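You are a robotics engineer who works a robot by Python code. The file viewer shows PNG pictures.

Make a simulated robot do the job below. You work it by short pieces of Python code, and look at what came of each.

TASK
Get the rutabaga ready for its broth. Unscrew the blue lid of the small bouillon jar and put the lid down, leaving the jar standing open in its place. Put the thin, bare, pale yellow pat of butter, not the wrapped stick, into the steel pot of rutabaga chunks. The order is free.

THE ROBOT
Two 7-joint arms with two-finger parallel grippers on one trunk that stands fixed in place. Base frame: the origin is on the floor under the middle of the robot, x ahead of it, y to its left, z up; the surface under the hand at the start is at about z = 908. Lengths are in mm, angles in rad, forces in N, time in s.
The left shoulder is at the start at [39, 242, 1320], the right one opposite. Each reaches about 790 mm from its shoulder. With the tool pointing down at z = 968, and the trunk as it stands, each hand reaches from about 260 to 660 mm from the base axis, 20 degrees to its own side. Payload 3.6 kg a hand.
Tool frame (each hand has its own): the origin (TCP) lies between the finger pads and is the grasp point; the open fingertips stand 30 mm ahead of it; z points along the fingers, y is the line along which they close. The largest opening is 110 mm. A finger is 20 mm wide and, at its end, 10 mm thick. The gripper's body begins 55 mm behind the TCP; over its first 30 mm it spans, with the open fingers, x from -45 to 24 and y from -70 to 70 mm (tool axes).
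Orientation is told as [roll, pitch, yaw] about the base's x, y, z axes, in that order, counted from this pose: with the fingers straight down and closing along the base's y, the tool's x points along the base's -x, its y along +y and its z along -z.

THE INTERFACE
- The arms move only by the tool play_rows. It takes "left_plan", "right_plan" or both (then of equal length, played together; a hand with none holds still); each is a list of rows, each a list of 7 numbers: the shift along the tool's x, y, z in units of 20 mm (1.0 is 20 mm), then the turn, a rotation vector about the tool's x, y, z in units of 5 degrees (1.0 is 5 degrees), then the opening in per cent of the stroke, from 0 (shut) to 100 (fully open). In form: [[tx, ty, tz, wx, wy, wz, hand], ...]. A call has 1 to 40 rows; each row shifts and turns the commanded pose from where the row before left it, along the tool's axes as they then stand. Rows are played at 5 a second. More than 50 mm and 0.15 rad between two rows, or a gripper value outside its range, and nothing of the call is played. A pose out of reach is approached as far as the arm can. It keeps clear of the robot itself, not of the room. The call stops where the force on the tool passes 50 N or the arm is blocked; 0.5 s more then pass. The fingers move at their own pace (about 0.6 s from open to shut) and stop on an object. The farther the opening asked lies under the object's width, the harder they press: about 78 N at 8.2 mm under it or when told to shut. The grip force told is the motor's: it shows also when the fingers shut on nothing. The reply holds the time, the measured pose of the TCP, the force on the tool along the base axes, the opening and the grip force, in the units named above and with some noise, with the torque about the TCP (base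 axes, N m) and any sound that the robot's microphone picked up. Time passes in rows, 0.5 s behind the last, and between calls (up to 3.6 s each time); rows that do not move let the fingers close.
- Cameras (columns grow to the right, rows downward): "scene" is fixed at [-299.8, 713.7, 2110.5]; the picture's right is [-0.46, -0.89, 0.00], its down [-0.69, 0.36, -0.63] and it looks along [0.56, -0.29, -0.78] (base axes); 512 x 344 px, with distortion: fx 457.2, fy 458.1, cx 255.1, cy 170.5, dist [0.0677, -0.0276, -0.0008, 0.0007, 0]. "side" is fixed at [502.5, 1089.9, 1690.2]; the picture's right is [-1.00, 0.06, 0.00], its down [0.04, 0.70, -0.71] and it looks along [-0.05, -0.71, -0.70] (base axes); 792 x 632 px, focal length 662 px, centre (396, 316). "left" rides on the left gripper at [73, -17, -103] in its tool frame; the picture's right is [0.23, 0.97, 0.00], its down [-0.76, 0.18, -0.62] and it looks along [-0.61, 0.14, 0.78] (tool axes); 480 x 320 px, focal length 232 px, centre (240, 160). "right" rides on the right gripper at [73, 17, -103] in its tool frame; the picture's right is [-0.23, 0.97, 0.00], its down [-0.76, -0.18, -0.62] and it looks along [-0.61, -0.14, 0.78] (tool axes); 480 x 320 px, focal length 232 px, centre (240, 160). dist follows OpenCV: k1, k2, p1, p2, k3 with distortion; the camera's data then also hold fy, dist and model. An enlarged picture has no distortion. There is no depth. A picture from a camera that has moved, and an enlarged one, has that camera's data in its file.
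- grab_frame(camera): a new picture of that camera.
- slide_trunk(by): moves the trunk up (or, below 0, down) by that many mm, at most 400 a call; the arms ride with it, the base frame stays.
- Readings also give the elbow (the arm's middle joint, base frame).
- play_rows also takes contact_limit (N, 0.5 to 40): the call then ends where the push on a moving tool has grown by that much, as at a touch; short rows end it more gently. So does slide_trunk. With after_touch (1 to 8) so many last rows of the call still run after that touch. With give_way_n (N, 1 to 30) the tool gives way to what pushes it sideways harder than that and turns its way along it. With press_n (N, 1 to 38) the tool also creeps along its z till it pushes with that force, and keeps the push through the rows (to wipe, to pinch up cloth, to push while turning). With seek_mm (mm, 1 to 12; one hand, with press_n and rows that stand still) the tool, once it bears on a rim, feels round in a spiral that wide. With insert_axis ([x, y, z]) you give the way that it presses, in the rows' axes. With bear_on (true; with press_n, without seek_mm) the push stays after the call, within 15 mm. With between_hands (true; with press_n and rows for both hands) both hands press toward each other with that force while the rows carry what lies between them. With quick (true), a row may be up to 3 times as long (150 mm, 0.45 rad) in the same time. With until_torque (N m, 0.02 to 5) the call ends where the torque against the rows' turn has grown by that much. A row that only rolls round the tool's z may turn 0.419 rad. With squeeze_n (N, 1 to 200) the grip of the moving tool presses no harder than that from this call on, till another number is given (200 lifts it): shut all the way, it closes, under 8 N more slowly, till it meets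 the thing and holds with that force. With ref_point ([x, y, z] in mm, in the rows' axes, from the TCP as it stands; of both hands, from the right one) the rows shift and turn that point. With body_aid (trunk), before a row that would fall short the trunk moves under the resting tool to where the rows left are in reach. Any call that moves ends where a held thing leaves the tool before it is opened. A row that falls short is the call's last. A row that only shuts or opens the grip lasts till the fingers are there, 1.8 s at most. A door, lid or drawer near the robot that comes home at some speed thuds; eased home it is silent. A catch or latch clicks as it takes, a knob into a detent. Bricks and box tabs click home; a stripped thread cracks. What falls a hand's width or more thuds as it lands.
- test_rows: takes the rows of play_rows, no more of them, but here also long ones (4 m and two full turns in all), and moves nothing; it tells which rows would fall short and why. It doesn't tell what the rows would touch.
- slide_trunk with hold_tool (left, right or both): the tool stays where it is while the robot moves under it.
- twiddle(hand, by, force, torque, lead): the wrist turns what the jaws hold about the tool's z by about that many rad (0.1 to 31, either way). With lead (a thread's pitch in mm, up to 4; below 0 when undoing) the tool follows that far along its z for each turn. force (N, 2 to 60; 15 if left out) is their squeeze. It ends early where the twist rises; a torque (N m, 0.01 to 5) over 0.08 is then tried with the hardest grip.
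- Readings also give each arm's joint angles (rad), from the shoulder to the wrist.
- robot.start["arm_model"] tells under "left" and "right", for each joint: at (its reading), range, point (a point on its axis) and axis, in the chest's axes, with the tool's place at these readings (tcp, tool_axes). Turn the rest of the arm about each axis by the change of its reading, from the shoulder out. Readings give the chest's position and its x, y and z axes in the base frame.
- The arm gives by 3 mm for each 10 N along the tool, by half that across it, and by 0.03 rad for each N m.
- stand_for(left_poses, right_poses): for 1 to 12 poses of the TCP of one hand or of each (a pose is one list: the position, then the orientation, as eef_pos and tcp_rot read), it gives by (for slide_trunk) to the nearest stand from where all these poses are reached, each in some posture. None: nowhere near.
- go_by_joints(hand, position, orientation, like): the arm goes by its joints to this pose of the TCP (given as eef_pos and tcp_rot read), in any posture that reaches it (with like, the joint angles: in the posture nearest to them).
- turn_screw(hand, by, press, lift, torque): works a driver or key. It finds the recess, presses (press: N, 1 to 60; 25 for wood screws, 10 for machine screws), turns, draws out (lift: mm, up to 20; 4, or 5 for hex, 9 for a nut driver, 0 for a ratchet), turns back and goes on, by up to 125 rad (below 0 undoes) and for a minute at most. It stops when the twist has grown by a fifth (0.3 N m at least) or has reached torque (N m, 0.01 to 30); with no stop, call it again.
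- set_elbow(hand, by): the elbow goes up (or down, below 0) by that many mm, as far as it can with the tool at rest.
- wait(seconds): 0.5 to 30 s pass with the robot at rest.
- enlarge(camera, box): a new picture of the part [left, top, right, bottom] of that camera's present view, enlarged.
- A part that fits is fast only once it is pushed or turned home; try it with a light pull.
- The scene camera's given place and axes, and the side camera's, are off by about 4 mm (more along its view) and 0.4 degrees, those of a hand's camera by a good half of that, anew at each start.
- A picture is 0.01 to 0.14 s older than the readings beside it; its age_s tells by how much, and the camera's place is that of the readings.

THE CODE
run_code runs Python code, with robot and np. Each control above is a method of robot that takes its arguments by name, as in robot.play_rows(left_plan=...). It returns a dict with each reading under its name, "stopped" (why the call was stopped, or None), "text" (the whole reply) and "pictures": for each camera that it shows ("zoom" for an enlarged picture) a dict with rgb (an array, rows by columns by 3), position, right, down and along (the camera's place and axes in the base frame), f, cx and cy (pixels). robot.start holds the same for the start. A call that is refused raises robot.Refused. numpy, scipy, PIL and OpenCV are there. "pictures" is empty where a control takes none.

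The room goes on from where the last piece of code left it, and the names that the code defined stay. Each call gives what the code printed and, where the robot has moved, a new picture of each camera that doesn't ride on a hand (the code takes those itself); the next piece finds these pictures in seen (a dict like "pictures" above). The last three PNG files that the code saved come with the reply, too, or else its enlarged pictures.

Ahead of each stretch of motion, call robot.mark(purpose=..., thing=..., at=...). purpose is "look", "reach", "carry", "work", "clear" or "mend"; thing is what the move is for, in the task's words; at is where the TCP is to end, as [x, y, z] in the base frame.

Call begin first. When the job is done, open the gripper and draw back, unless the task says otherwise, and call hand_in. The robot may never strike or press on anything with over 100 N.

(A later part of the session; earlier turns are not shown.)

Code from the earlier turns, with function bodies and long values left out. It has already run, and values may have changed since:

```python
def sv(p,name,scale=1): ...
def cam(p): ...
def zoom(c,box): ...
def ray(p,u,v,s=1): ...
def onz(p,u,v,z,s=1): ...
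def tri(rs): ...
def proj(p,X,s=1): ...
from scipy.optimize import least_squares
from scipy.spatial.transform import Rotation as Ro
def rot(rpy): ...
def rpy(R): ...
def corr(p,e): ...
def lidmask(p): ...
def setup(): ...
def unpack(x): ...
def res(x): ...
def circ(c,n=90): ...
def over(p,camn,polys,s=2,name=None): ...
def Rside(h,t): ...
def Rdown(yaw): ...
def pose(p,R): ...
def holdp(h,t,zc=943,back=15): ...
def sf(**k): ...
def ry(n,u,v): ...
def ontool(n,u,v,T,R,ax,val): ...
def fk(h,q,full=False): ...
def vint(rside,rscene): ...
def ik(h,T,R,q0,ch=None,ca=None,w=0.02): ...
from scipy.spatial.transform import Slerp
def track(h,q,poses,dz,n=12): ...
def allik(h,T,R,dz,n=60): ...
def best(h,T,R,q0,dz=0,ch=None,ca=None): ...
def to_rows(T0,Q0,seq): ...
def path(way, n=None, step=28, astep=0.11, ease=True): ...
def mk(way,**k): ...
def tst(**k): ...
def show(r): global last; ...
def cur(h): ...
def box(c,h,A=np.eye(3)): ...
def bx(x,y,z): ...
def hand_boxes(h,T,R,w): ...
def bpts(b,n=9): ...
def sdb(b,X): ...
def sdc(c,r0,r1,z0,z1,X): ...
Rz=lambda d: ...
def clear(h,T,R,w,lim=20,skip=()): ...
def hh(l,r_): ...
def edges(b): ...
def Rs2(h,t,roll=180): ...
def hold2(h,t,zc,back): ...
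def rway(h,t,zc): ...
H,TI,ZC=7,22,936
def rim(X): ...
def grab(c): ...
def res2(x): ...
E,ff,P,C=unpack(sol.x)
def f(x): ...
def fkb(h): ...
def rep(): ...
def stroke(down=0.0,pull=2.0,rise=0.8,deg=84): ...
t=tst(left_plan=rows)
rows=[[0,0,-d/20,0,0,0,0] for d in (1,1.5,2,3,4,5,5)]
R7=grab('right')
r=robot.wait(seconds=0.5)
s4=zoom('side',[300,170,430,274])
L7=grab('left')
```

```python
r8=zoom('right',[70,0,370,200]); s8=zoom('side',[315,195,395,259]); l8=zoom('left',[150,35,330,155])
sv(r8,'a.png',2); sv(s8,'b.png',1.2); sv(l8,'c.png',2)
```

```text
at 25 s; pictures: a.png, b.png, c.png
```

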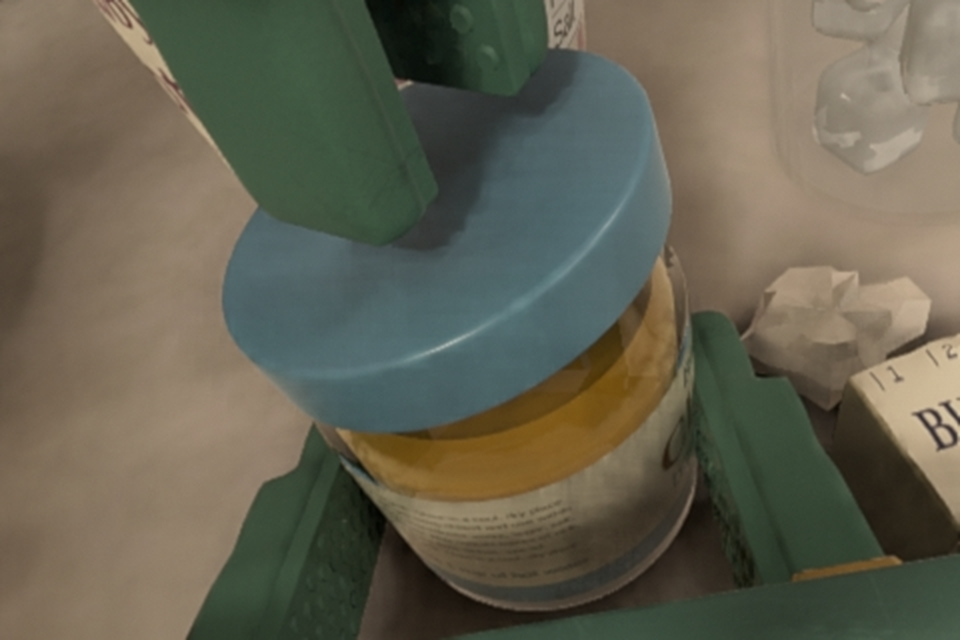

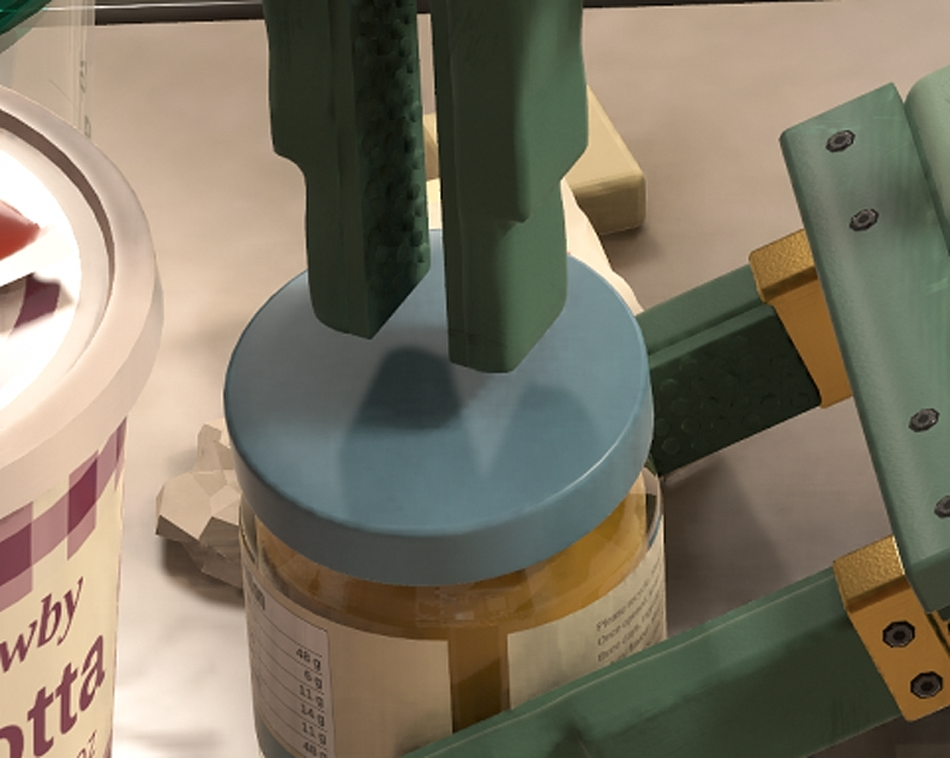

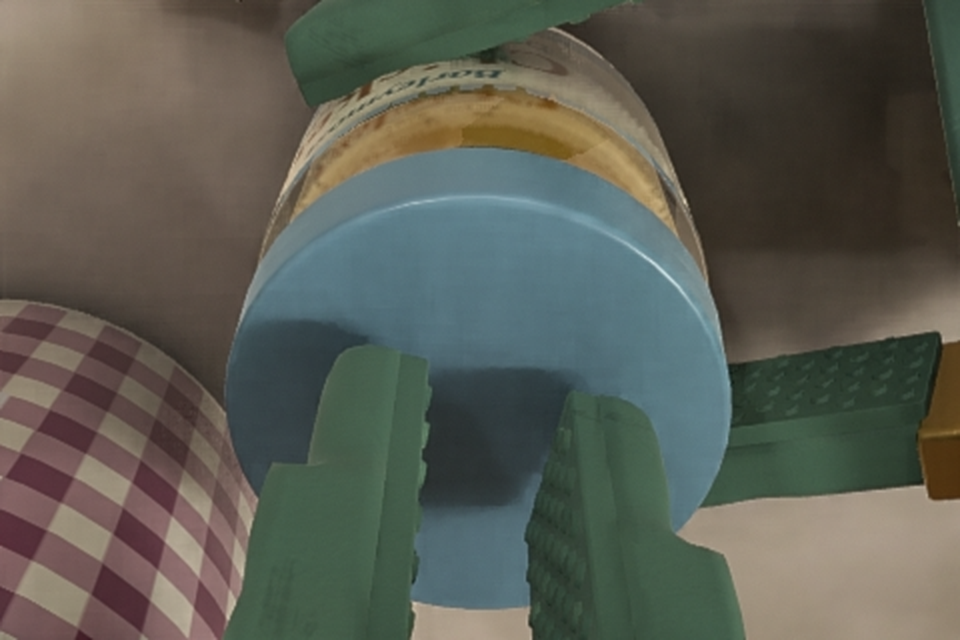

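```python
obs=[(r8,2,'right',0,[(222,300),(235,243),(258,207),(570,48),(620,63),(648,100)]),(r8,2,'right',1,[(380,433),(330,424),(460,419),(560,369),(630,303),(665,245)]),
(s8,1.2,'side',0,[(223,400),(250,322),(305,268),(435,228),(570,254),(625,303)]),(s8,1.2,'side',1,[(430,587),(330,570),(530,565),(610,512),(265,525)]),
(l8,2,'left',0,[(225,400),(258,495),(470,609),(680,530),(731,420)]),(l8,2,'left',1,[(480,147),(340,186),(620,188),(690,258)])]
def fl(x):
    n=np.array([x[3],x[4],1]); n/=np.linalg.norm(n); out=[]
    for p,s,cn,b,l in obs:
        c=x[:3]-n*11.6*b+x[5+3*['right','side','left'].index(cn):][:3]
        for u,v in l:
            o,d=ray(corr(p,E[cn]),u,v,s); X=o+d*((c-o)@n)/(d@n); out.append((np.linalg.norm(X-c)-31.4)/0.3)
    return np.r_[out,x[5:]/0.8]
s_=least_squares(fl,np.r_[516,152,987,0,0,np.zeros(9)]); print(s_.x,np.abs(s_.fun).max())
LC=s_.x[:3]; LN=np.array([*s_.x[3:5],1]); LN/=np.linalg.norm(LN); print('tilt',np.degrees(np.arccos(LN[2])),'toward',np.degrees(np.arctan2(LN[1],LN[0])))
for a in (152,332):
    d=np.array([np.cos(np.radians(a)),np.sin(np.radians(a))])*31.4; print(a,'top z',LC[2]-d@s_.x[3:5])
print('mid',LC-LN*5.8)
```

```text
[517.73 155.19 988.74   0.08   0.15   0.38  -0.71   0.56   0.19   0.07  -0.86  -0.57   0.64   0.3 ] 1.3035779003915358
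tilt 9.45649073998172 toward 61.738399522848844
152 top z 988.764149657842
332 top z 988.7163912186173
mid [517.28 154.35 983.02]
at 25 s; pictures: none, as the robot has not moved
```

```python
T0=np.array([516.6,152.0,1027.7]); Q0=Rdown(61.9); Tg=np.array([517.2,154.2,1008.5])
print(clear('left',Tg,Q0,73,20,('jar',)))
o=72/1.1
rows=[[0]*6+[o]]*2+mk([(T0,Q0,72),(np.array([517.2,154.2,1019]),Q0,72),(Tg,Q0,72)],n=4)+[[0]*6+[o]]+[[0]*7]*3
robot.mark(purpose='mend',thing='blue lid of the small bouillon jar',at=[float(a) for a in Tg])
r=robot.play_rows(left_plan=rows); show(r); rep()
r9=zoom('right',[70,0,370,200]); s9=zoom('side',[315,195,395,259]); l9=zoom('left',[135,35,345,175])
sv(r9,'a.png',2); sv(s9,'b.png',1.2); sv(l9,'c.png',2)
```

```text
[(4.8, 'finB', 'tub'), (13.3, 'rail', 'tubtop'), (13.5, 'tipB', 'tub'), (19.3, 'sbox', 'tubtop'), (19.8, 'finB', 'tubtop')]
stopped: None t 28.2
  left [ 517.   155.2 1009. ] [-0.29  0.29 61.88] F [ 1.3 -1.9  0.8] M [-0.03 -0.08  0.  ] w 61.4 g 78.0 q [ 2.56  0.55 -2.08  1.75  2.65 -1.67  2.58] el [ 339.4  379.6 1232.6]
  right [499.6 149.7 943.9] [   0.34   67.78 -172.75] F [-1.6  1.2  2.8] M [-0.05 -0.05  0.02] w 60.2 g 70.8 q [ 2.36 -0.38 -2.03  1.77 -2.83  1.76  1.71] el [ 369.9 -103.  1187.6]
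  chest [99.7, 0.5, 1064.9] [0.9612, -0.0001, -0.276]
   ['left_mean force: [1.16, -0.9, 1.29]', 'right_mean force: [-0.76, 1.41, 2.75]', "left joints allow a turn about the tool's z of: [6.283, -0.698]"]
  fk left [ 517.44  155.08 1007.52] [-0.23  0.29 61.93]
  fk right [499.83 149.65 942.58] [   0.36   67.83 -172.75]
at 28 s; pictures: scene, side, a.png, b.png, c.png
```

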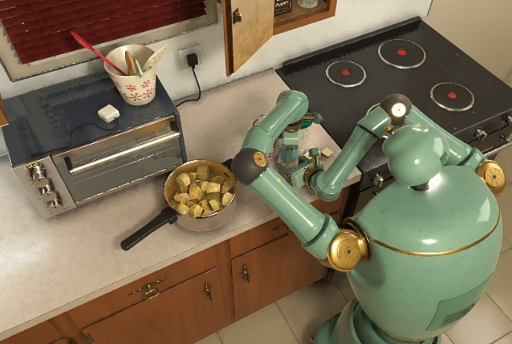

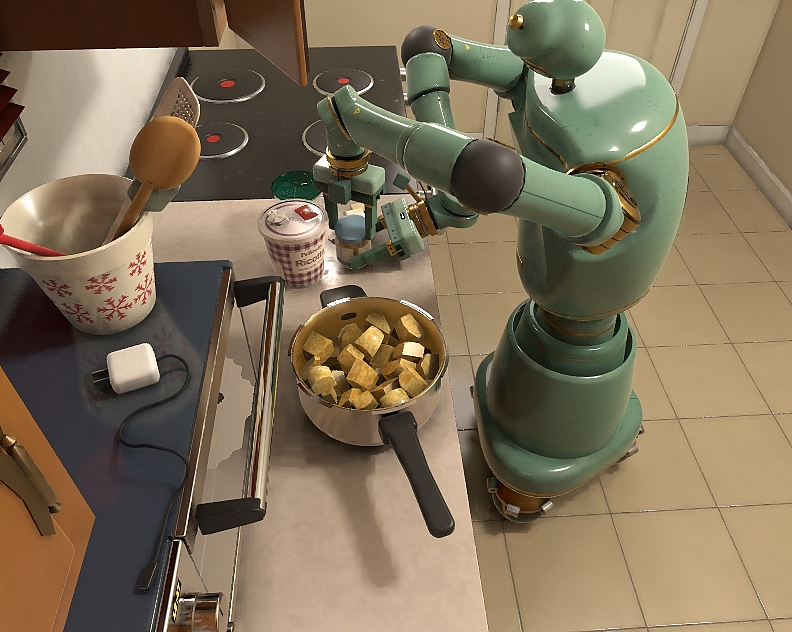

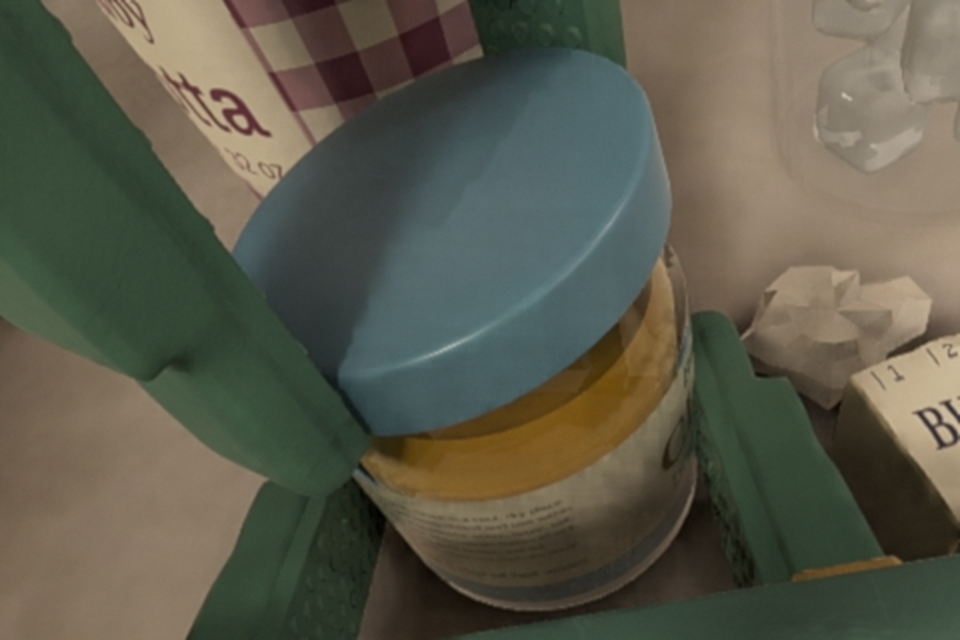

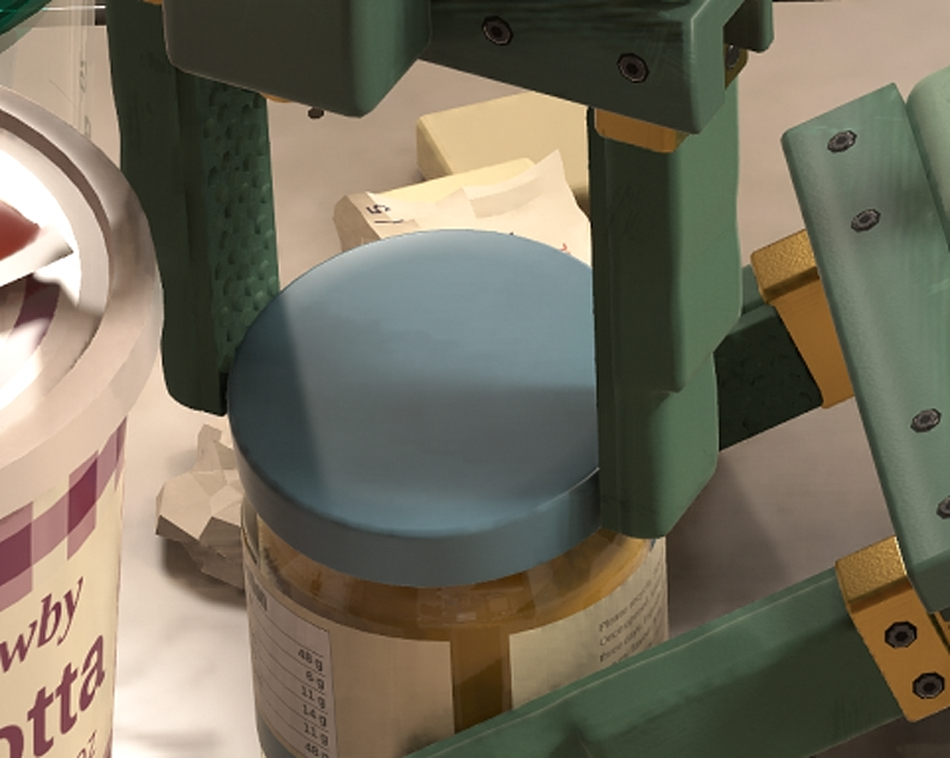

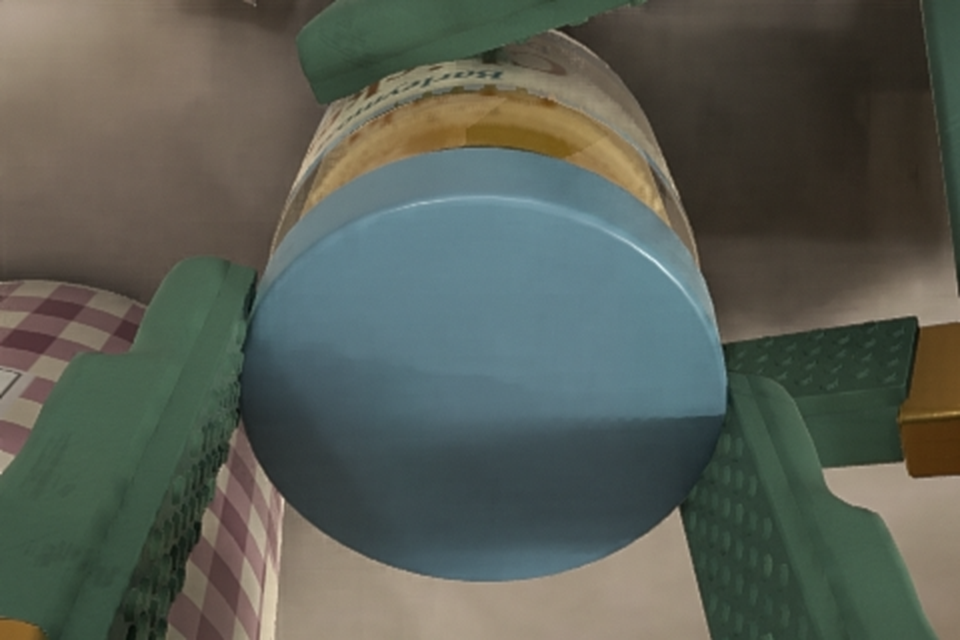

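```python
T0=np.array([517.2,154.7,1008.4]); Q0=rot(np.radians([-0.26,0.29,61.9]))
nt=Q0.T@LN
def level(yaw):
    Q=Rdown(yaw); n=Q@nt; ax=np.cross(n,[0,0,1.]); return Ro.from_rotvec(ax/np.linalg.norm(ax)*np.arccos(n[2])).as_matrix()@Q
lidb_t=Q0.T@(LC-LN*11.6-T0); print('lid bottom in tool',lidb_t)
Qd=level(15); LIDP=np.array([468,250,911.]); Td=LIDP-Qd@lidb_t; print(Td,np.degrees(rpy(Qd)))
T1=T0+[0,1,22]
seqL=path([(T1,Q0,0),(np.array([497,200,1032.]),Slerp([0,1],Ro.from_matrix([Q0,Qd]))(0.35).as_matrix(),0),(np.array([468,243,1003.]),Slerp([0,1],Ro.from_matrix([Q0,Qd]))(0.85).as_matrix(),0),(Td+[0,0,7],Qd,0)],n=18)
TRh=np.array([499.8,149.6,943.4]); QRh=rot(np.radians([0.3,67.8,-172.75]))
seqR=[(TRh,QRh,73)]*3+path([(TRh,QRh,73),(hold2(H,TI,ZC,48)[0]+[0,-0.5,7],Rs2(H,TI+2),73),(np.array([438,138,995.]),Rs2(H,TI+10),73),(np.array([420,40,1040.]),Rs2(H,52),73),(np.array([410,-215,1060.]),Rs2(H,62),73)],n=21)
seqL=seqL+[seqL[-1]]*(len(seqR)-len(seqL))
seqL=path([(T1,Q0,0),(np.array([497,200,1032.]),Slerp([0,1],Ro.from_matrix([Q0,Qd]))(0.35).as_matrix(),0),(np.array([468,243,1003.]),Slerp([0,1],Ro.from_matrix([Q0,Qd]))(0.85).as_matrix(),0),(Td+[0,0,7],Qd,0)],n=len(seqR))
for a,b in zip(seqL,seqR): print(a[0].round(),clear('left',a[0],a[1],62,25,('pot',))[:2],b[0].round(),clear('right',*b,15)[:2],hh((a[0],a[1],62),b)[0])
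lift=mk([(T0,Q0,0),(T1,Q0,0)],n=4)
rowsL=to_rows(T1,Q0,seqL); rowsR=to_rows(TRh,QRh,seqR)
print(tst(left_plan=lift+rowsL,right_plan=[[0]*7]*4+rowsR))
```

```text
lid bottom in tool [ 1.07 -0.09 31.11]
[464.17 249.23 941.88] [-0.29 -9.17 15.02]
[ 517.  157. 1030.] [(5.6, 'finB', 'tub'), (8.6, 'tipB', 'tub')] [500. 150. 943.] [(4.4, 'tipB', 'jar'), (4.6, 'tipA', 'jar')] (25.6, 'tipA', 'rail')
[ 516.  159. 1031.] [(5.4, 'finB', 'tub'), (8.4, 'tipB', 'tub')] [500. 150. 943.] [(4.4, 'tipB', 'jar'), (4.6, 'tipA', 'jar')] (25.4, 'tipA', 'rail')
[ 514.  163. 1031.] [(5.3, 'finB', 'tub'), (8.4, 'tipB', 'tub')] [500. 150. 943.] [(4.4, 'tipB', 'jar'), (4.6, 'tipA', 'jar')] (25.0, 'tipA', 'rail')
[ 512.  169. 1031.] [(5.5, 'finB', 'tub'), (8.8, 'tipB', 'tub')] [497. 149. 945.] [(4.4, 'tipB', 'jar'), (4.5, 'tipA', 'jar')] (25.6, 'tipA', 'rail')
[ 509.  176. 1032.] [(6.7, 'finB', 'tub'), (10.0, 'tipB', 'tub')] [489. 148. 950.] [(4.4, 'tipB', 'jar'), (4.6, 'tipA', 'jar')] (29.7, 'tipA', 'rail')
[ 505.  184. 1032.] [(8.7, 'finB', 'tub'), (12.1, 'tipB', 'tub')] [476. 146. 958.] [(5.4, 'tipB', 'jar'), (6.1, 'tipA', 'jar')] (27.8, 'tipA', 'finB')
[ 502.  191. 1032.] [(11.5, 'finB', 'tub'), (15.0, 'tipB', 'tub')] [458. 144. 973.] [(13.3, 'tipB', 'jar'), (14.8, 'tipA', 'jar')] (24.5, 'tipA', 'finB')
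[ 499.  197. 1032.] [(14.9, 'finB', 'tub'), (18.4, 'tipB', 'tub')] [440. 139. 992.] [] (28.2, 'tipA', 'tipB')
[ 495.  203. 1032.] [(18.9, 'finB', 'tub'), (20.0, 'tipB', 'jar')] [ 432.  128. 1007.] [] (12.5, 'cam', 'cam')
[ 491.  209. 1031.] [(18.9, 'tipB', 'jar'), (23.6, 'finB', 'tub')] [ 427.  105. 1020.] [] (23.0, 'cam', 'cam')
[ 487.  215. 1029.] [(17.1, 'tipB', 'jar')] [ 423.   76. 1031.] [] (40.5, 'cam', 'body')
[ 483.  221. 1026.] [(14.6, 'tipB', 'jar')] [ 421.   47. 1039.] [] (46.4, 'cam', 'body')
[ 480.  227. 1023.] [(14.5, 'tipB', 'jar')] [ 419.   22. 1043.] [] (64.4, 'cam', 'body')
[ 476.  232. 1019.] [(17.4, 'tipB', 'jar')] [ 417.   -3. 1046.] [] (93.1, 'cam', 'body')
[ 473.  236. 1014.] [(21.9, 'tipB', 'jar')] [ 415.  -29. 1049.] [] (125.2, 'cam', 'body')
[ 470.  240. 1009.] [] [ 414.  -55. 1052.] [] (158.3, 'cam', 'body')
[ 468.  243. 1004.] [] [ 413.  -81. 1054.] [] (191.6, 'cam', 'rail')
[467. 245. 997.] [] [ 412. -108. 1056.] [] (223.2, 'cam', 'rail')
[466. 247. 986.] [] [ 411. -135. 1058.] [] (255.3, 'cam', 'rail')
[465. 248. 974.] [] [ 410. -162. 1059.] [] (287.2, 'wrist', 'body')
[464. 249. 963.] [(21.5, 'tipA', 'counter'), (22.1, 'tipB', 'counter')] [ 410. -185. 1060.] [] (310.8, 'wrist', 'body')
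[464. 249. 955.] [(13.7, 'tipA', 'counter'), (14.2, 'tipB', 'counter')] [ 410. -202. 1060.] [] (327.8, 'wrist', 'body')
[464. 249. 950.] [(9.0, 'tipA', 'counter'), (9.4, 'tipB', 'counter')] [ 410. -212. 1060.] [] (338.0, 'wrist', 'body')
[464. 249. 949.] [(7.5, 'tipA', 'counter'), (7.8, 'tipB', 'counter')] [ 410. -215. 1060.] [] (341.4, 'wrist', 'body')
every row is in reach
at 28 s; pictures: scene, side
```

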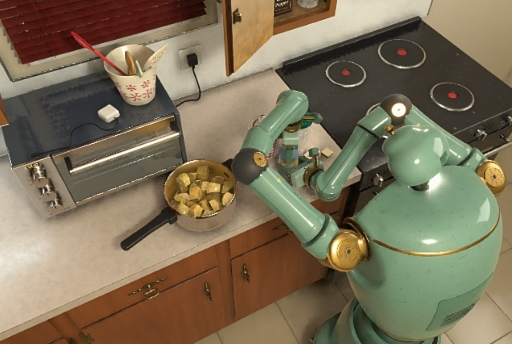

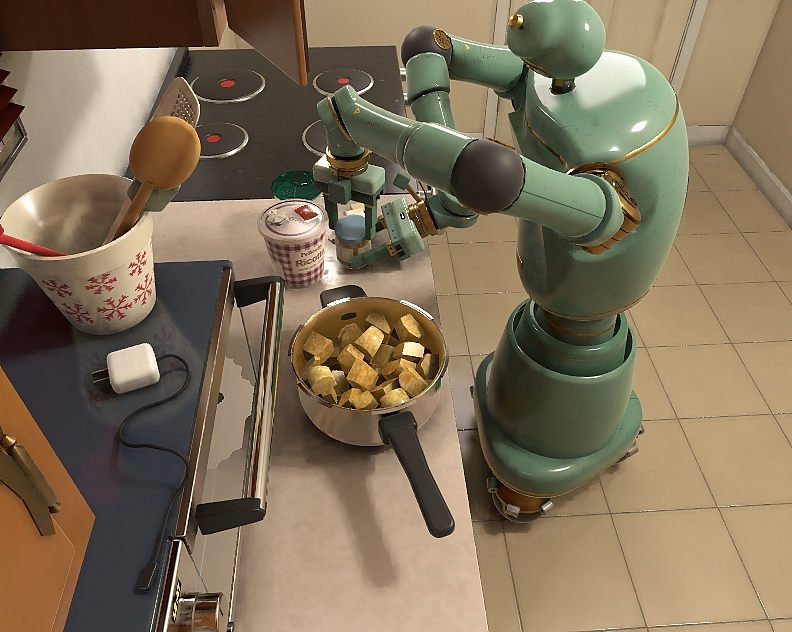

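```python
sl=Slerp([0,1],Ro.from_matrix([Q0,Qd]))
T1=T0+[-2,1,23]
lift=mk([(T0,Q0,0),(T0+[0.3,0.8,12],Q0,0),(T1,Q0,0)],n=5)
seqR=[(TRh,QRh,73)]*4+path([(TRh,QRh,73),(hold2(H,TI,ZC,48)[0]+[0,-0.5,6],Rs2(H,TI+2),73),(np.array([434,136,985.]),Rs2(H,TI+6),73),(np.array([415,40,1020.]),Rs2(H,45),73),(np.array([410,-215,1060.]),Rs2(H,62),73)],n=20)
seqL=path([(T1,Q0,0),(np.array([495,190,1033.]),sl(0.2).as_matrix(),0),(np.array([468,245,1010.]),sl(0.75).as_matrix(),0),(Td+[0,0,7],Qd,0)],n=20); seqL+=[seqL[-1]]*4
mh=min(hh((a[0],a[1],62),b)[0] for a,b in zip(seqL,seqR)); ml=min(c for a in seqL for c in clear('left',a[0],a[1],62,25,('pot','counter'))); mr=min(c for b in seqR[7:] for c in clear('right',*b,50))
rowsL=to_rows(T1,Q0,seqL); rowsR=to_rows(TRh,QRh,seqR)
t=tst(left_plan=lift+rowsL,right_plan=[[0]*7]*5+rowsR); print(t,mh,ml,mr)
if t.startswith('every') and mh[0]>18 and ml[0]>6 and mr[0]>8:
    robot.mark(purpose='carry',thing='blue lid of the small bouillon jar',at=[float(a) for a in Td])
    r=robot.play_rows(left_plan=lift); show(r)
    if r['stopped'] is None and r['left_grasp_force']>50 and 58<r['left_width']<64 and np.linalg.norm(r['left_ft_force'])<3:
        r=robot.play_rows(left_plan=rowsL,right_plan=rowsR); show(r); rep()
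    s10=zoom('side',[290,180,460,316]); sv(s10,'b.png',1.2); L10=grab('left'); sv(L10,'l.png',2)
```

```text
every row is in reach (18.5, 'tipA', 'rail') (7.3, 'finB', 'tub') (15.6, 'tipA', 'flap')
stopped: None t 29.5
  left [ 515.4  155.5 1032.1] [-0.11  0.29 61.88] F [-0.1  1.   0.4] M [ 0.02  0.03 -0.02] w 61.4 g 77.8 q [ 2.6   0.54 -2.07  1.72  2.72 -1.73  2.58] el [ 332.9  380.4 1244.5]
  right [499.7 149.6 943.9] [   0.4    67.84 -172.75] F [-0.8  1.7  2.7] M [-0.04 -0.02  0.  ] w 60.2 g 71.5 q [ 2.36 -0.38 -2.03  1.77 -2.83  1.76  1.71] el [ 369.9 -103.  1187.6]
  chest [99.6, 0.7, 1064.9] [0.9612, 0.0, -0.2759]
   ["left joints allow a turn about the tool's z of: [6.283, -0.698]"]
stopped: None t 34.6
  left [464.8 248.9 948.7] [ 0.11 -9.34 15.13] F [ 0.3 -1.2 -0.4] M [-0.01 -0.03  0.01] w 61.4 g 78.1 q [ 2.42  0.99 -1.96  2.2   2.25 -1.74  1.95] el [ 287.1  490.7 1153.6]
  right [ 408.  -215.3 1060.1] [   0.     28.13 -172.86] F [0.4 0.  1.3] M [ 0.03  0.   -0.03] w 73.0 g 0.0 q [ 2.53  1.08 -1.56  2.44 -1.97  1.9   0.65] el [ 253.5 -502.2 1170.5]
  chest [99.9, 0.5, 1064.9] [0.9611, 0.0, -0.2761]
   ["left joints allow a turn about the tool's z of: [5.585, -1.222]", "right joints allow a turn about the tool's z of: [2.967, -3.665]"]
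  fk left [464.46 248.94 948.09] [ 0.04 -9.33 15.13]
  fk right [ 408.28 -215.3  1058.47] [  -0.01   28.13 -172.89]
at 35 s; pictures: scene, side, b.png, l.png
```

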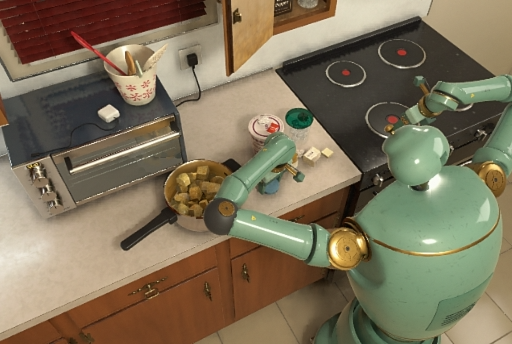

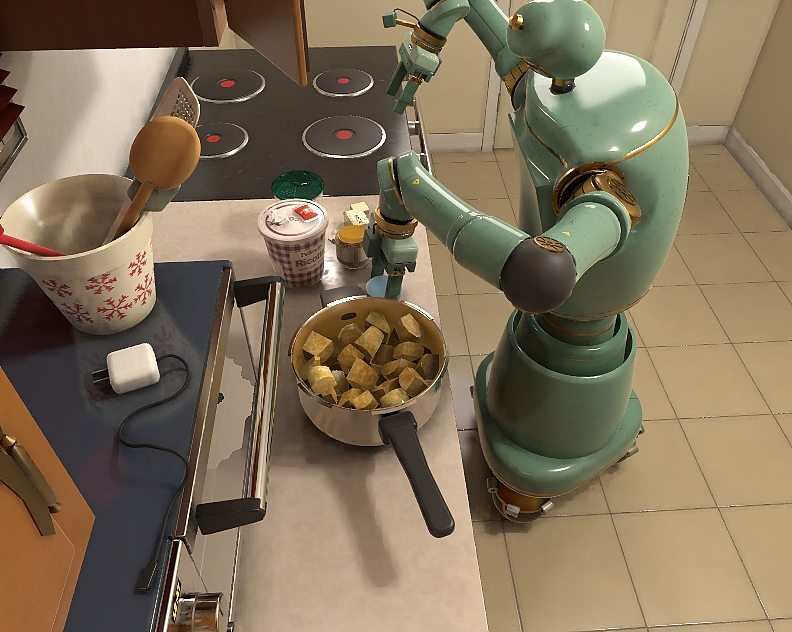

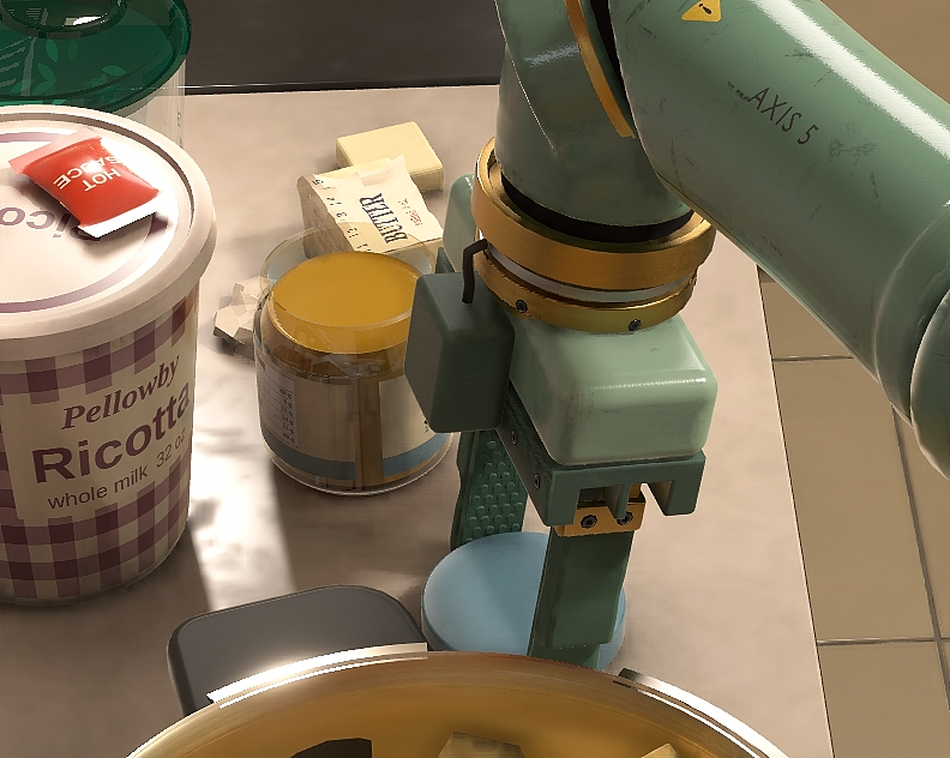

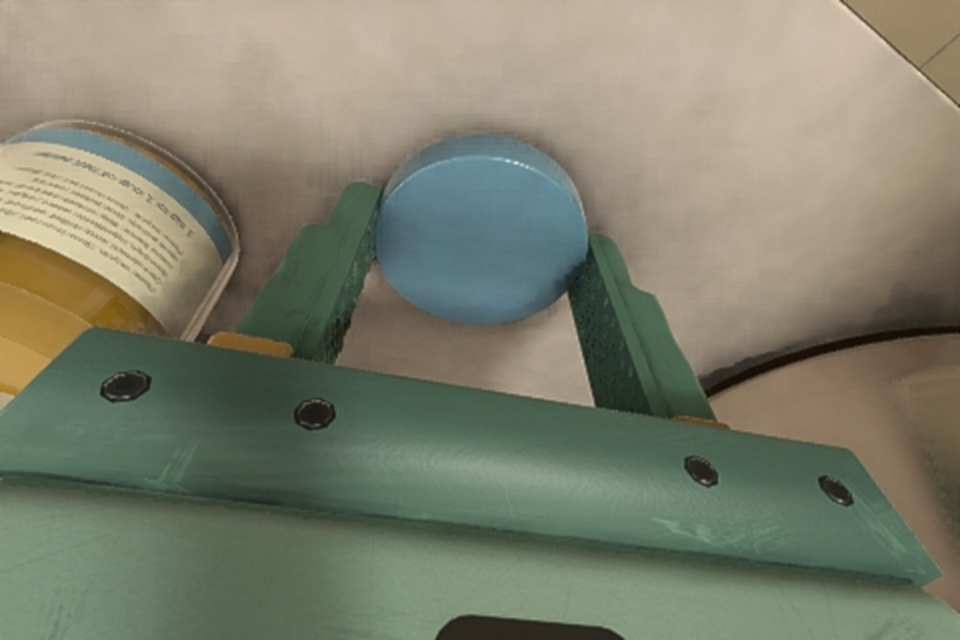

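```python
Q=fkb('left')[1]
rows=[[*map(float,Q.T@np.array([0,0,-d])/20),0,0,0,0] for d in (2.5,2,1.5,1,1,1,1,1,1)]
r=robot.play_rows(left_plan=rows,contact_limit=3); show(r); rep()
T,Q=fkb('left'); print('lid bottom z',(T+Q@lidb_t)[2],'finger corner z',(T+Q@np.array([10,0,30]))[2],(T+Q@np.array([-10,0,30]))[2])
```

```text
stopped: stopped in row 4 (left hand): the force on the tool changed by as much as was asked; the commanded pose now lies on the row's line, as far along as the tool got t 35.8
  left [463.6 248.7 945.7] [ 0.11 -9.34 15.13] F [ 0.6 -0.1  0.4] M [ 0.   -0.04  0.02] w 61.4 g 77.6 q [ 2.41  1.   -1.96  2.2   2.24 -1.74  1.95] el [ 284.2  490.3 1155.9]
  right [ 408.  -215.1 1060.3] [   0.     28.19 -172.98] F [-0.2  0.2  0.1] M [-0.02 -0.01  0.03] w 73.0 g 0.1 q [ 2.53  1.07 -1.56  2.44 -1.97  1.9   0.66] el [ 254.  -498.6 1170.6]
  chest [99.8, 0.4, 1064.9] [0.9611, 0.0, -0.2761]
   ["left joints allow a turn about the tool's z of: [5.585, -1.222]", "stopped in row 4 (left hand): the force on the tool changed by as much as was asked; the commanded pose now lies on the row's line, as far along as the tool got"]
  fk left [463.46 248.63 944.5 ] [ 0.03 -9.19 15.04]
  fk right [ 407.93 -215.18 1058.87] [   0.02   28.15 -173.02]
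lid bottom z 913.6168331548131 finger corner z 913.2852071164805 916.4788000381084
at 36 s; pictures: scene, side
```

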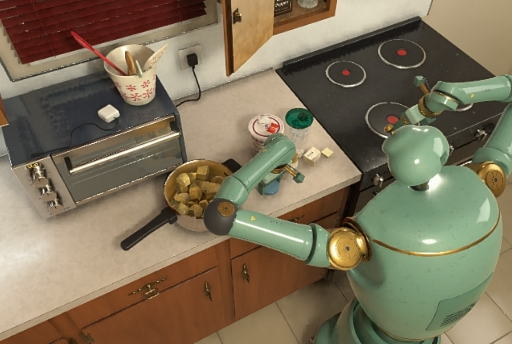

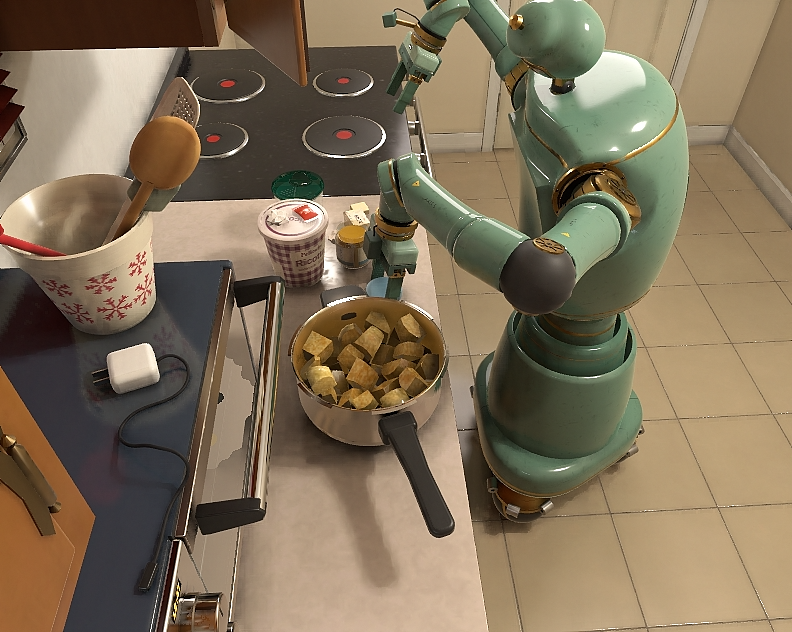

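```python
PAT=np.mean([P['pat%d'%i] for i in (1,2,3,4)],0)
e1=P['pat3']-P['pat2']+P['pat4']-P['pat1']; e2=P['pat2']-P['pat1']+P['pat3']-P['pat4']
ang=(np.degrees(np.arctan2(e1[1],e1[0]))+np.degrees(np.arctan2(e2[1],e2[0]))-90)/2; print(PAT,ang,np.linalg.norm(e1)/2,np.linalg.norm(e2)/2)
Qp=Rdown(ang-90); print('at grasp',clear('left',[*PAT[:2],944],Qp,46,25))
T0=np.array([463.6,248.7,945.0]); Q0=rot(np.radians([0.07,-9.27,15.1]))
Tu=np.array([459,246,975.]); Qu=Ro.from_euler('y',2,degrees=True).as_matrix()@Q0
seq0=[(T0,Q0,75)]*4+path([(T0,Q0,75),(Tu,Qu,75)],n=3)
seq=path([(Tu,Qu,75),(np.array([452,212,1022.]),Rdown(-3),68),(np.array([458,115,1030.]),Rdown(-38),55),(np.array([490,22,1008.]),Rdown(ang-86),46),(np.array([*PAT[:2],975]),Qp,46)],n=17)
for a in seq0[3:]+seq: print(a[0].round(),clear('left',*a,28,('counter',))[:2])
t=tst(left_plan=to_rows(T0,Q0,seq0+seq)); print(t)
ml=min([c for a in seq0+seq for c in clear('left',*a,50,('counter',))])
if t.startswith('every') and ml[0]>10:
    robot.mark(purpose='clear',thing='blue lid of the small bouillon jar',at=[float(a) for a in Tu])
    r=robot.play_rows(left_plan=to_rows(T0,Q0,seq0)); show(r)
    if r['stopped'] is None and r['left_width']>70:
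        robot.mark(purpose='reach',thing='pat of butter',at=[float(PAT[0]),float(PAT[1]),944])
        r=robot.play_rows(left_plan=to_rows(Tu,Qu,seq)); show(r); rep()
    l11=zoom('left',[135,35,345,175]); over(l11,'left',[[P['pat%d'%i] for i in (1,2,3,4,1)]],2,'l.png')
    s11=zoom('side',[290,170,460,306]); sv(s11,'b.png',1.2)
```

```text
[502.55   3.38 921.32] 17.965812150625496 30.30037602026867 30.680144249086535
at grasp [(4.0, 'tipA', 'counter'), (4.0, 'tipB', 'counter'), (13.6, 'body', 'cup'), (15.1, 'rail', 'cup'), (20.0, 'finA', 'stick'), (21.0, 'tipA', 'stick')]
[464. 249. 945.] [(24.7, 'finB', 'jar')]
[462. 248. 954.] [(24.7, 'finB', 'jar')]
[460. 247. 966.] [(24.8, 'finB', 'jar')]
[459. 246. 975.] [(24.9, 'finB', 'jar')]
[458. 245. 978.] [(24.4, 'finB', 'jar')]
[457. 240. 988.] [(23.4, 'finB', 'jar'), (27.0, 'tipB', 'jar')]
[ 454.  232. 1003.] [(25.6, 'tipB', 'jar')]
[ 452.  219. 1018.] [(26.7, 'tipB', 'jar')]
[ 452.  205. 1023.] []
[ 453.  188. 1026.] []
[ 454.  169. 1028.] []
[ 455.  148. 1029.] [(20.6, 'tipA', 'jar')]
[ 457.  128. 1030.] [(17.9, 'tipA', 'jar')]
[ 459.  107. 1030.] [(18.0, 'tipA', 'jar')]
[ 464.   85. 1028.] [(22.0, 'tipA', 'jar')]
[ 472.   62. 1023.] []
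[ 481.   41. 1017.] []
[ 490.   22. 1008.] []
[497.  11. 993.] [(23.2, 'tipA', 'stick')]
[501.   5. 979.] [(19.9, 'tipA', 'stick'), (24.4, 'rail', 'cup')]
[503.   3. 975.] [(20.5, 'rail', 'cup'), (21.2, 'tipA', 'stick')]
every row is in reach
stopped: None t 38.0
  left [459.3 245.6 975. ] [ 0.4  -7.45 15.01] F [-0.4  0.1  0. ] M [ 0.01 -0.02 -0.05] w 75.3 g 0.1 q [ 2.49  0.98 -1.95  2.17  2.38 -1.81  1.95] el [ 286.6  485.9 1170.7]
  right [ 408.1 -215.  1060.3] [   0.     28.19 -172.98] F [ 0.9  0.2 -0.6] M [-0.02 -0.01 -0.05] w 73.0 g 0.0 q [ 2.53  1.07 -1.56  2.44 -1.97  1.9   0.66] el [ 254.  -498.6 1170.6]
  chest [99.8, 0.5, 1064.9] [0.9611, 0.0, -0.2761]
   ["left joints allow a turn about the tool's z of: [5.76, -1.396]"]
stopped: None t 41.8
  left [504.2   3.1 976.6] [  0.06   0.   -72.36] F [0.  0.5 0.2] M [-0.03  0.    0.01] w 45.4 g 0.1 q [ 2.11  0.21 -1.56  1.58  2.48 -2.    0.77] el [ 418.7  280.8 1140.6]
  right [ 408.2 -215.3 1060.3] [   0.     28.19 -172.98] F [ 0.3 -0.3 -0.1] M [-0.02  0.   -0.05] w 73.0 g 0.1 q [ 2.53  1.07 -1.56  2.44 -1.97  1.9   0.66] el [ 254.  -498.6 1170.6]
  chest [99.9, 0.2, 1064.9] [0.9611, 0.0, -0.2761]
   ["left joints allow a turn about the tool's z of: [4.363, -2.793]"]
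  fk left [502.84   3.39 975.02] [  0.03  -0.07 -72.44]
  fk right [ 408.36 -215.48 1059.  ] [   0.04   28.26 -173.03]
at 42 s; pictures: scene, side, l.png, b.png
```

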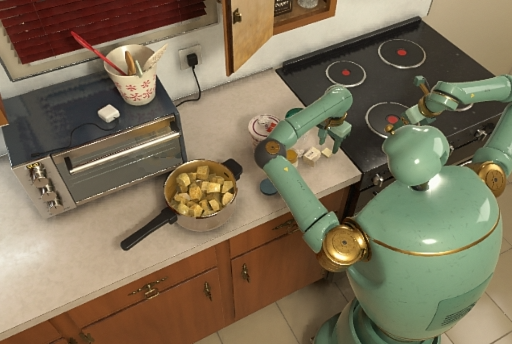

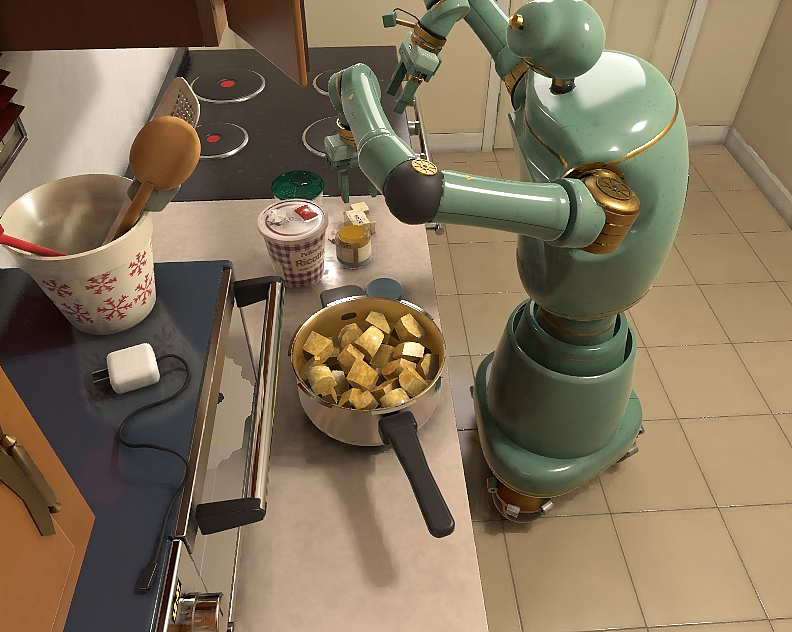

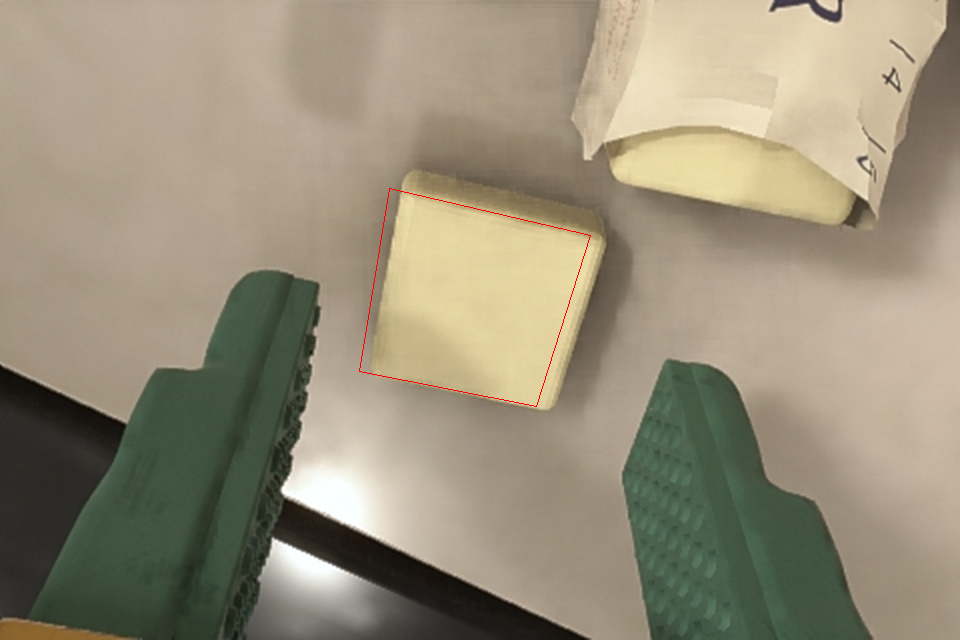

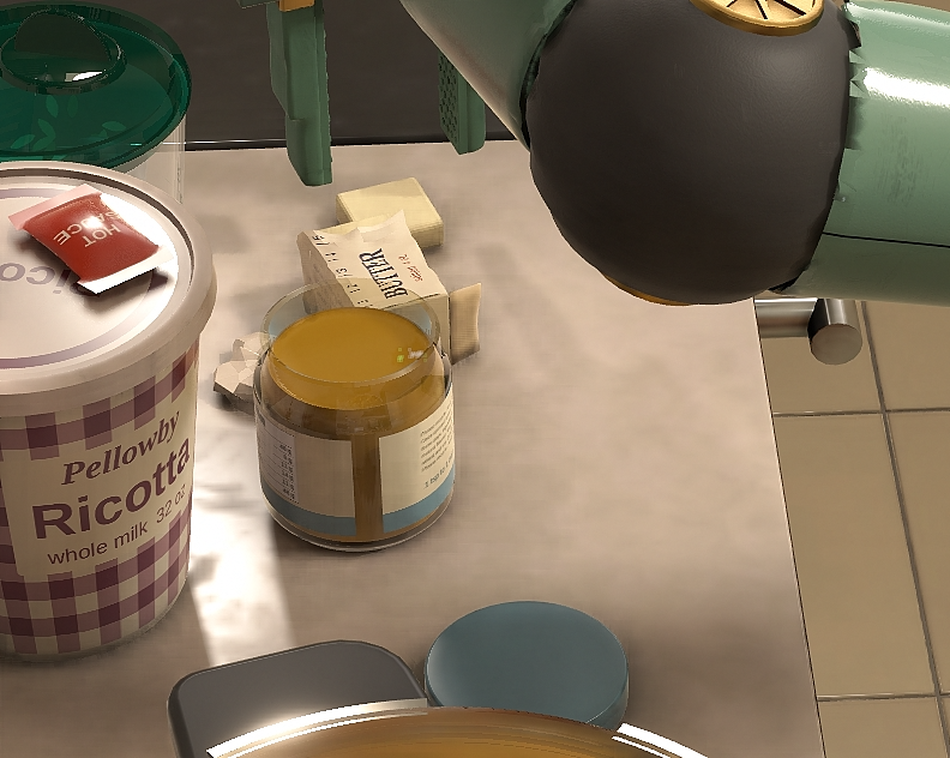

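```python
Wl=corr(l11,E['left']); Tm,Qm,_=cur('left')
cs=np.array([onz(Wl,u,v,921.5,2) for u,v in [(401,190),(606,240),(552,412),(368,376)]]); print(cs, Qm.T@(np.array(l11['position'])-Tm))
d=Qm.T@(cs.mean(0)-Tm); print('pat in tool',d)
T0,Q0=fkb('left'); Tg=T0+Q0@np.array([np.clip(d[0],-2,2),np.clip(d[1],-2,2),0]); Tg[2]=944.5
rows=mk([(T0,Q0,46),(Tg,Q0,46)],n=7)
r=robot.play_rows(left_plan=rows,contact_limit=4); show(r); rep()
if r['stopped'] is None:
    r=robot.play_rows(left_plan=[[0]*7]*3,squeeze_n=6); show(r)
l12=zoom('left',[135,35,345,175]); sv(l12,'l.png',2)
s12=zoom('side',[315,175,405,247]); sv(s12,'b.png',1.2)
```

```text
[[484.85  13.99 921.5 ]
 [514.87  23.13 921.5 ]
 [524.11  -5.85 921.5 ]
 [494.5  -15.6  921.5 ]] [  74.17  -17.66 -102.52]
pat in tool [ 0.66  0.56 55.1 ]
stopped: None t 43.6
  left [502.7   3.3 946.5] [  0.06   0.   -72.36] F [-0.6 -0.8 -0.5] M [-0.02  0.01  0.  ] w 45.4 g 0.1 q [ 2.03  0.22 -1.56  1.62  2.4  -1.97  0.78] el [ 427.  283. 1118.]
  right [ 408.2 -215.1 1060.2] [   0.     28.19 -172.98] F [ 0.1 -0.9 -0.2] M [ 0.    0.01 -0.01] w 73.0 g 0.0 q [ 2.53  1.07 -1.56  2.44 -1.97  1.9   0.66] el [ 254.  -498.6 1170.6]
  chest [99.1, 0.2, 1067.4] [0.9613, 0.0, -0.2756]
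   ["left joints allow a turn about the tool's z of: [4.363, -2.967]"]
  fk left [501.4    3.43 946.72] [  0.05  -0.15 -72.37]
  fk right [ 407.79 -215.23 1061.25] [   0.02   28.26 -172.96]
stopped: None t 45.5
  left [502.8   3.3 946.9] [ -0.17  -0.11 -72.42] F [-0.3  0.   0.3] M [-0.02  0.01  0.  ] w 23.9 g 5.8 q [ 2.03  0.22 -1.56  1.61  2.4  -1.98  0.78] el [ 427.  283. 1118.]
  right [ 408.2 -215.3 1060.2] [   0.     28.19 -172.98] F [-0.3  0.3 -0.1] M [ 0.    0.   -0.02] w 73.0 g 0.1 q [ 2.53  1.07 -1.56  2.44 -1.97  1.9   0.66] el [ 254.  -498.6 1170.6]
  chest [99.1, -0.0, 1067.4] [0.9613, 0.0, -0.2757]
   ['left_mean force: [-0.14, 0.18, 0.51]', 'right_mean force: [-0.16, 0.04, -0.02]', "left joints allow a turn about the tool's z of: [4.363, -2.967]"]
at 46 s; pictures: scene, side, l.png, b.png
```

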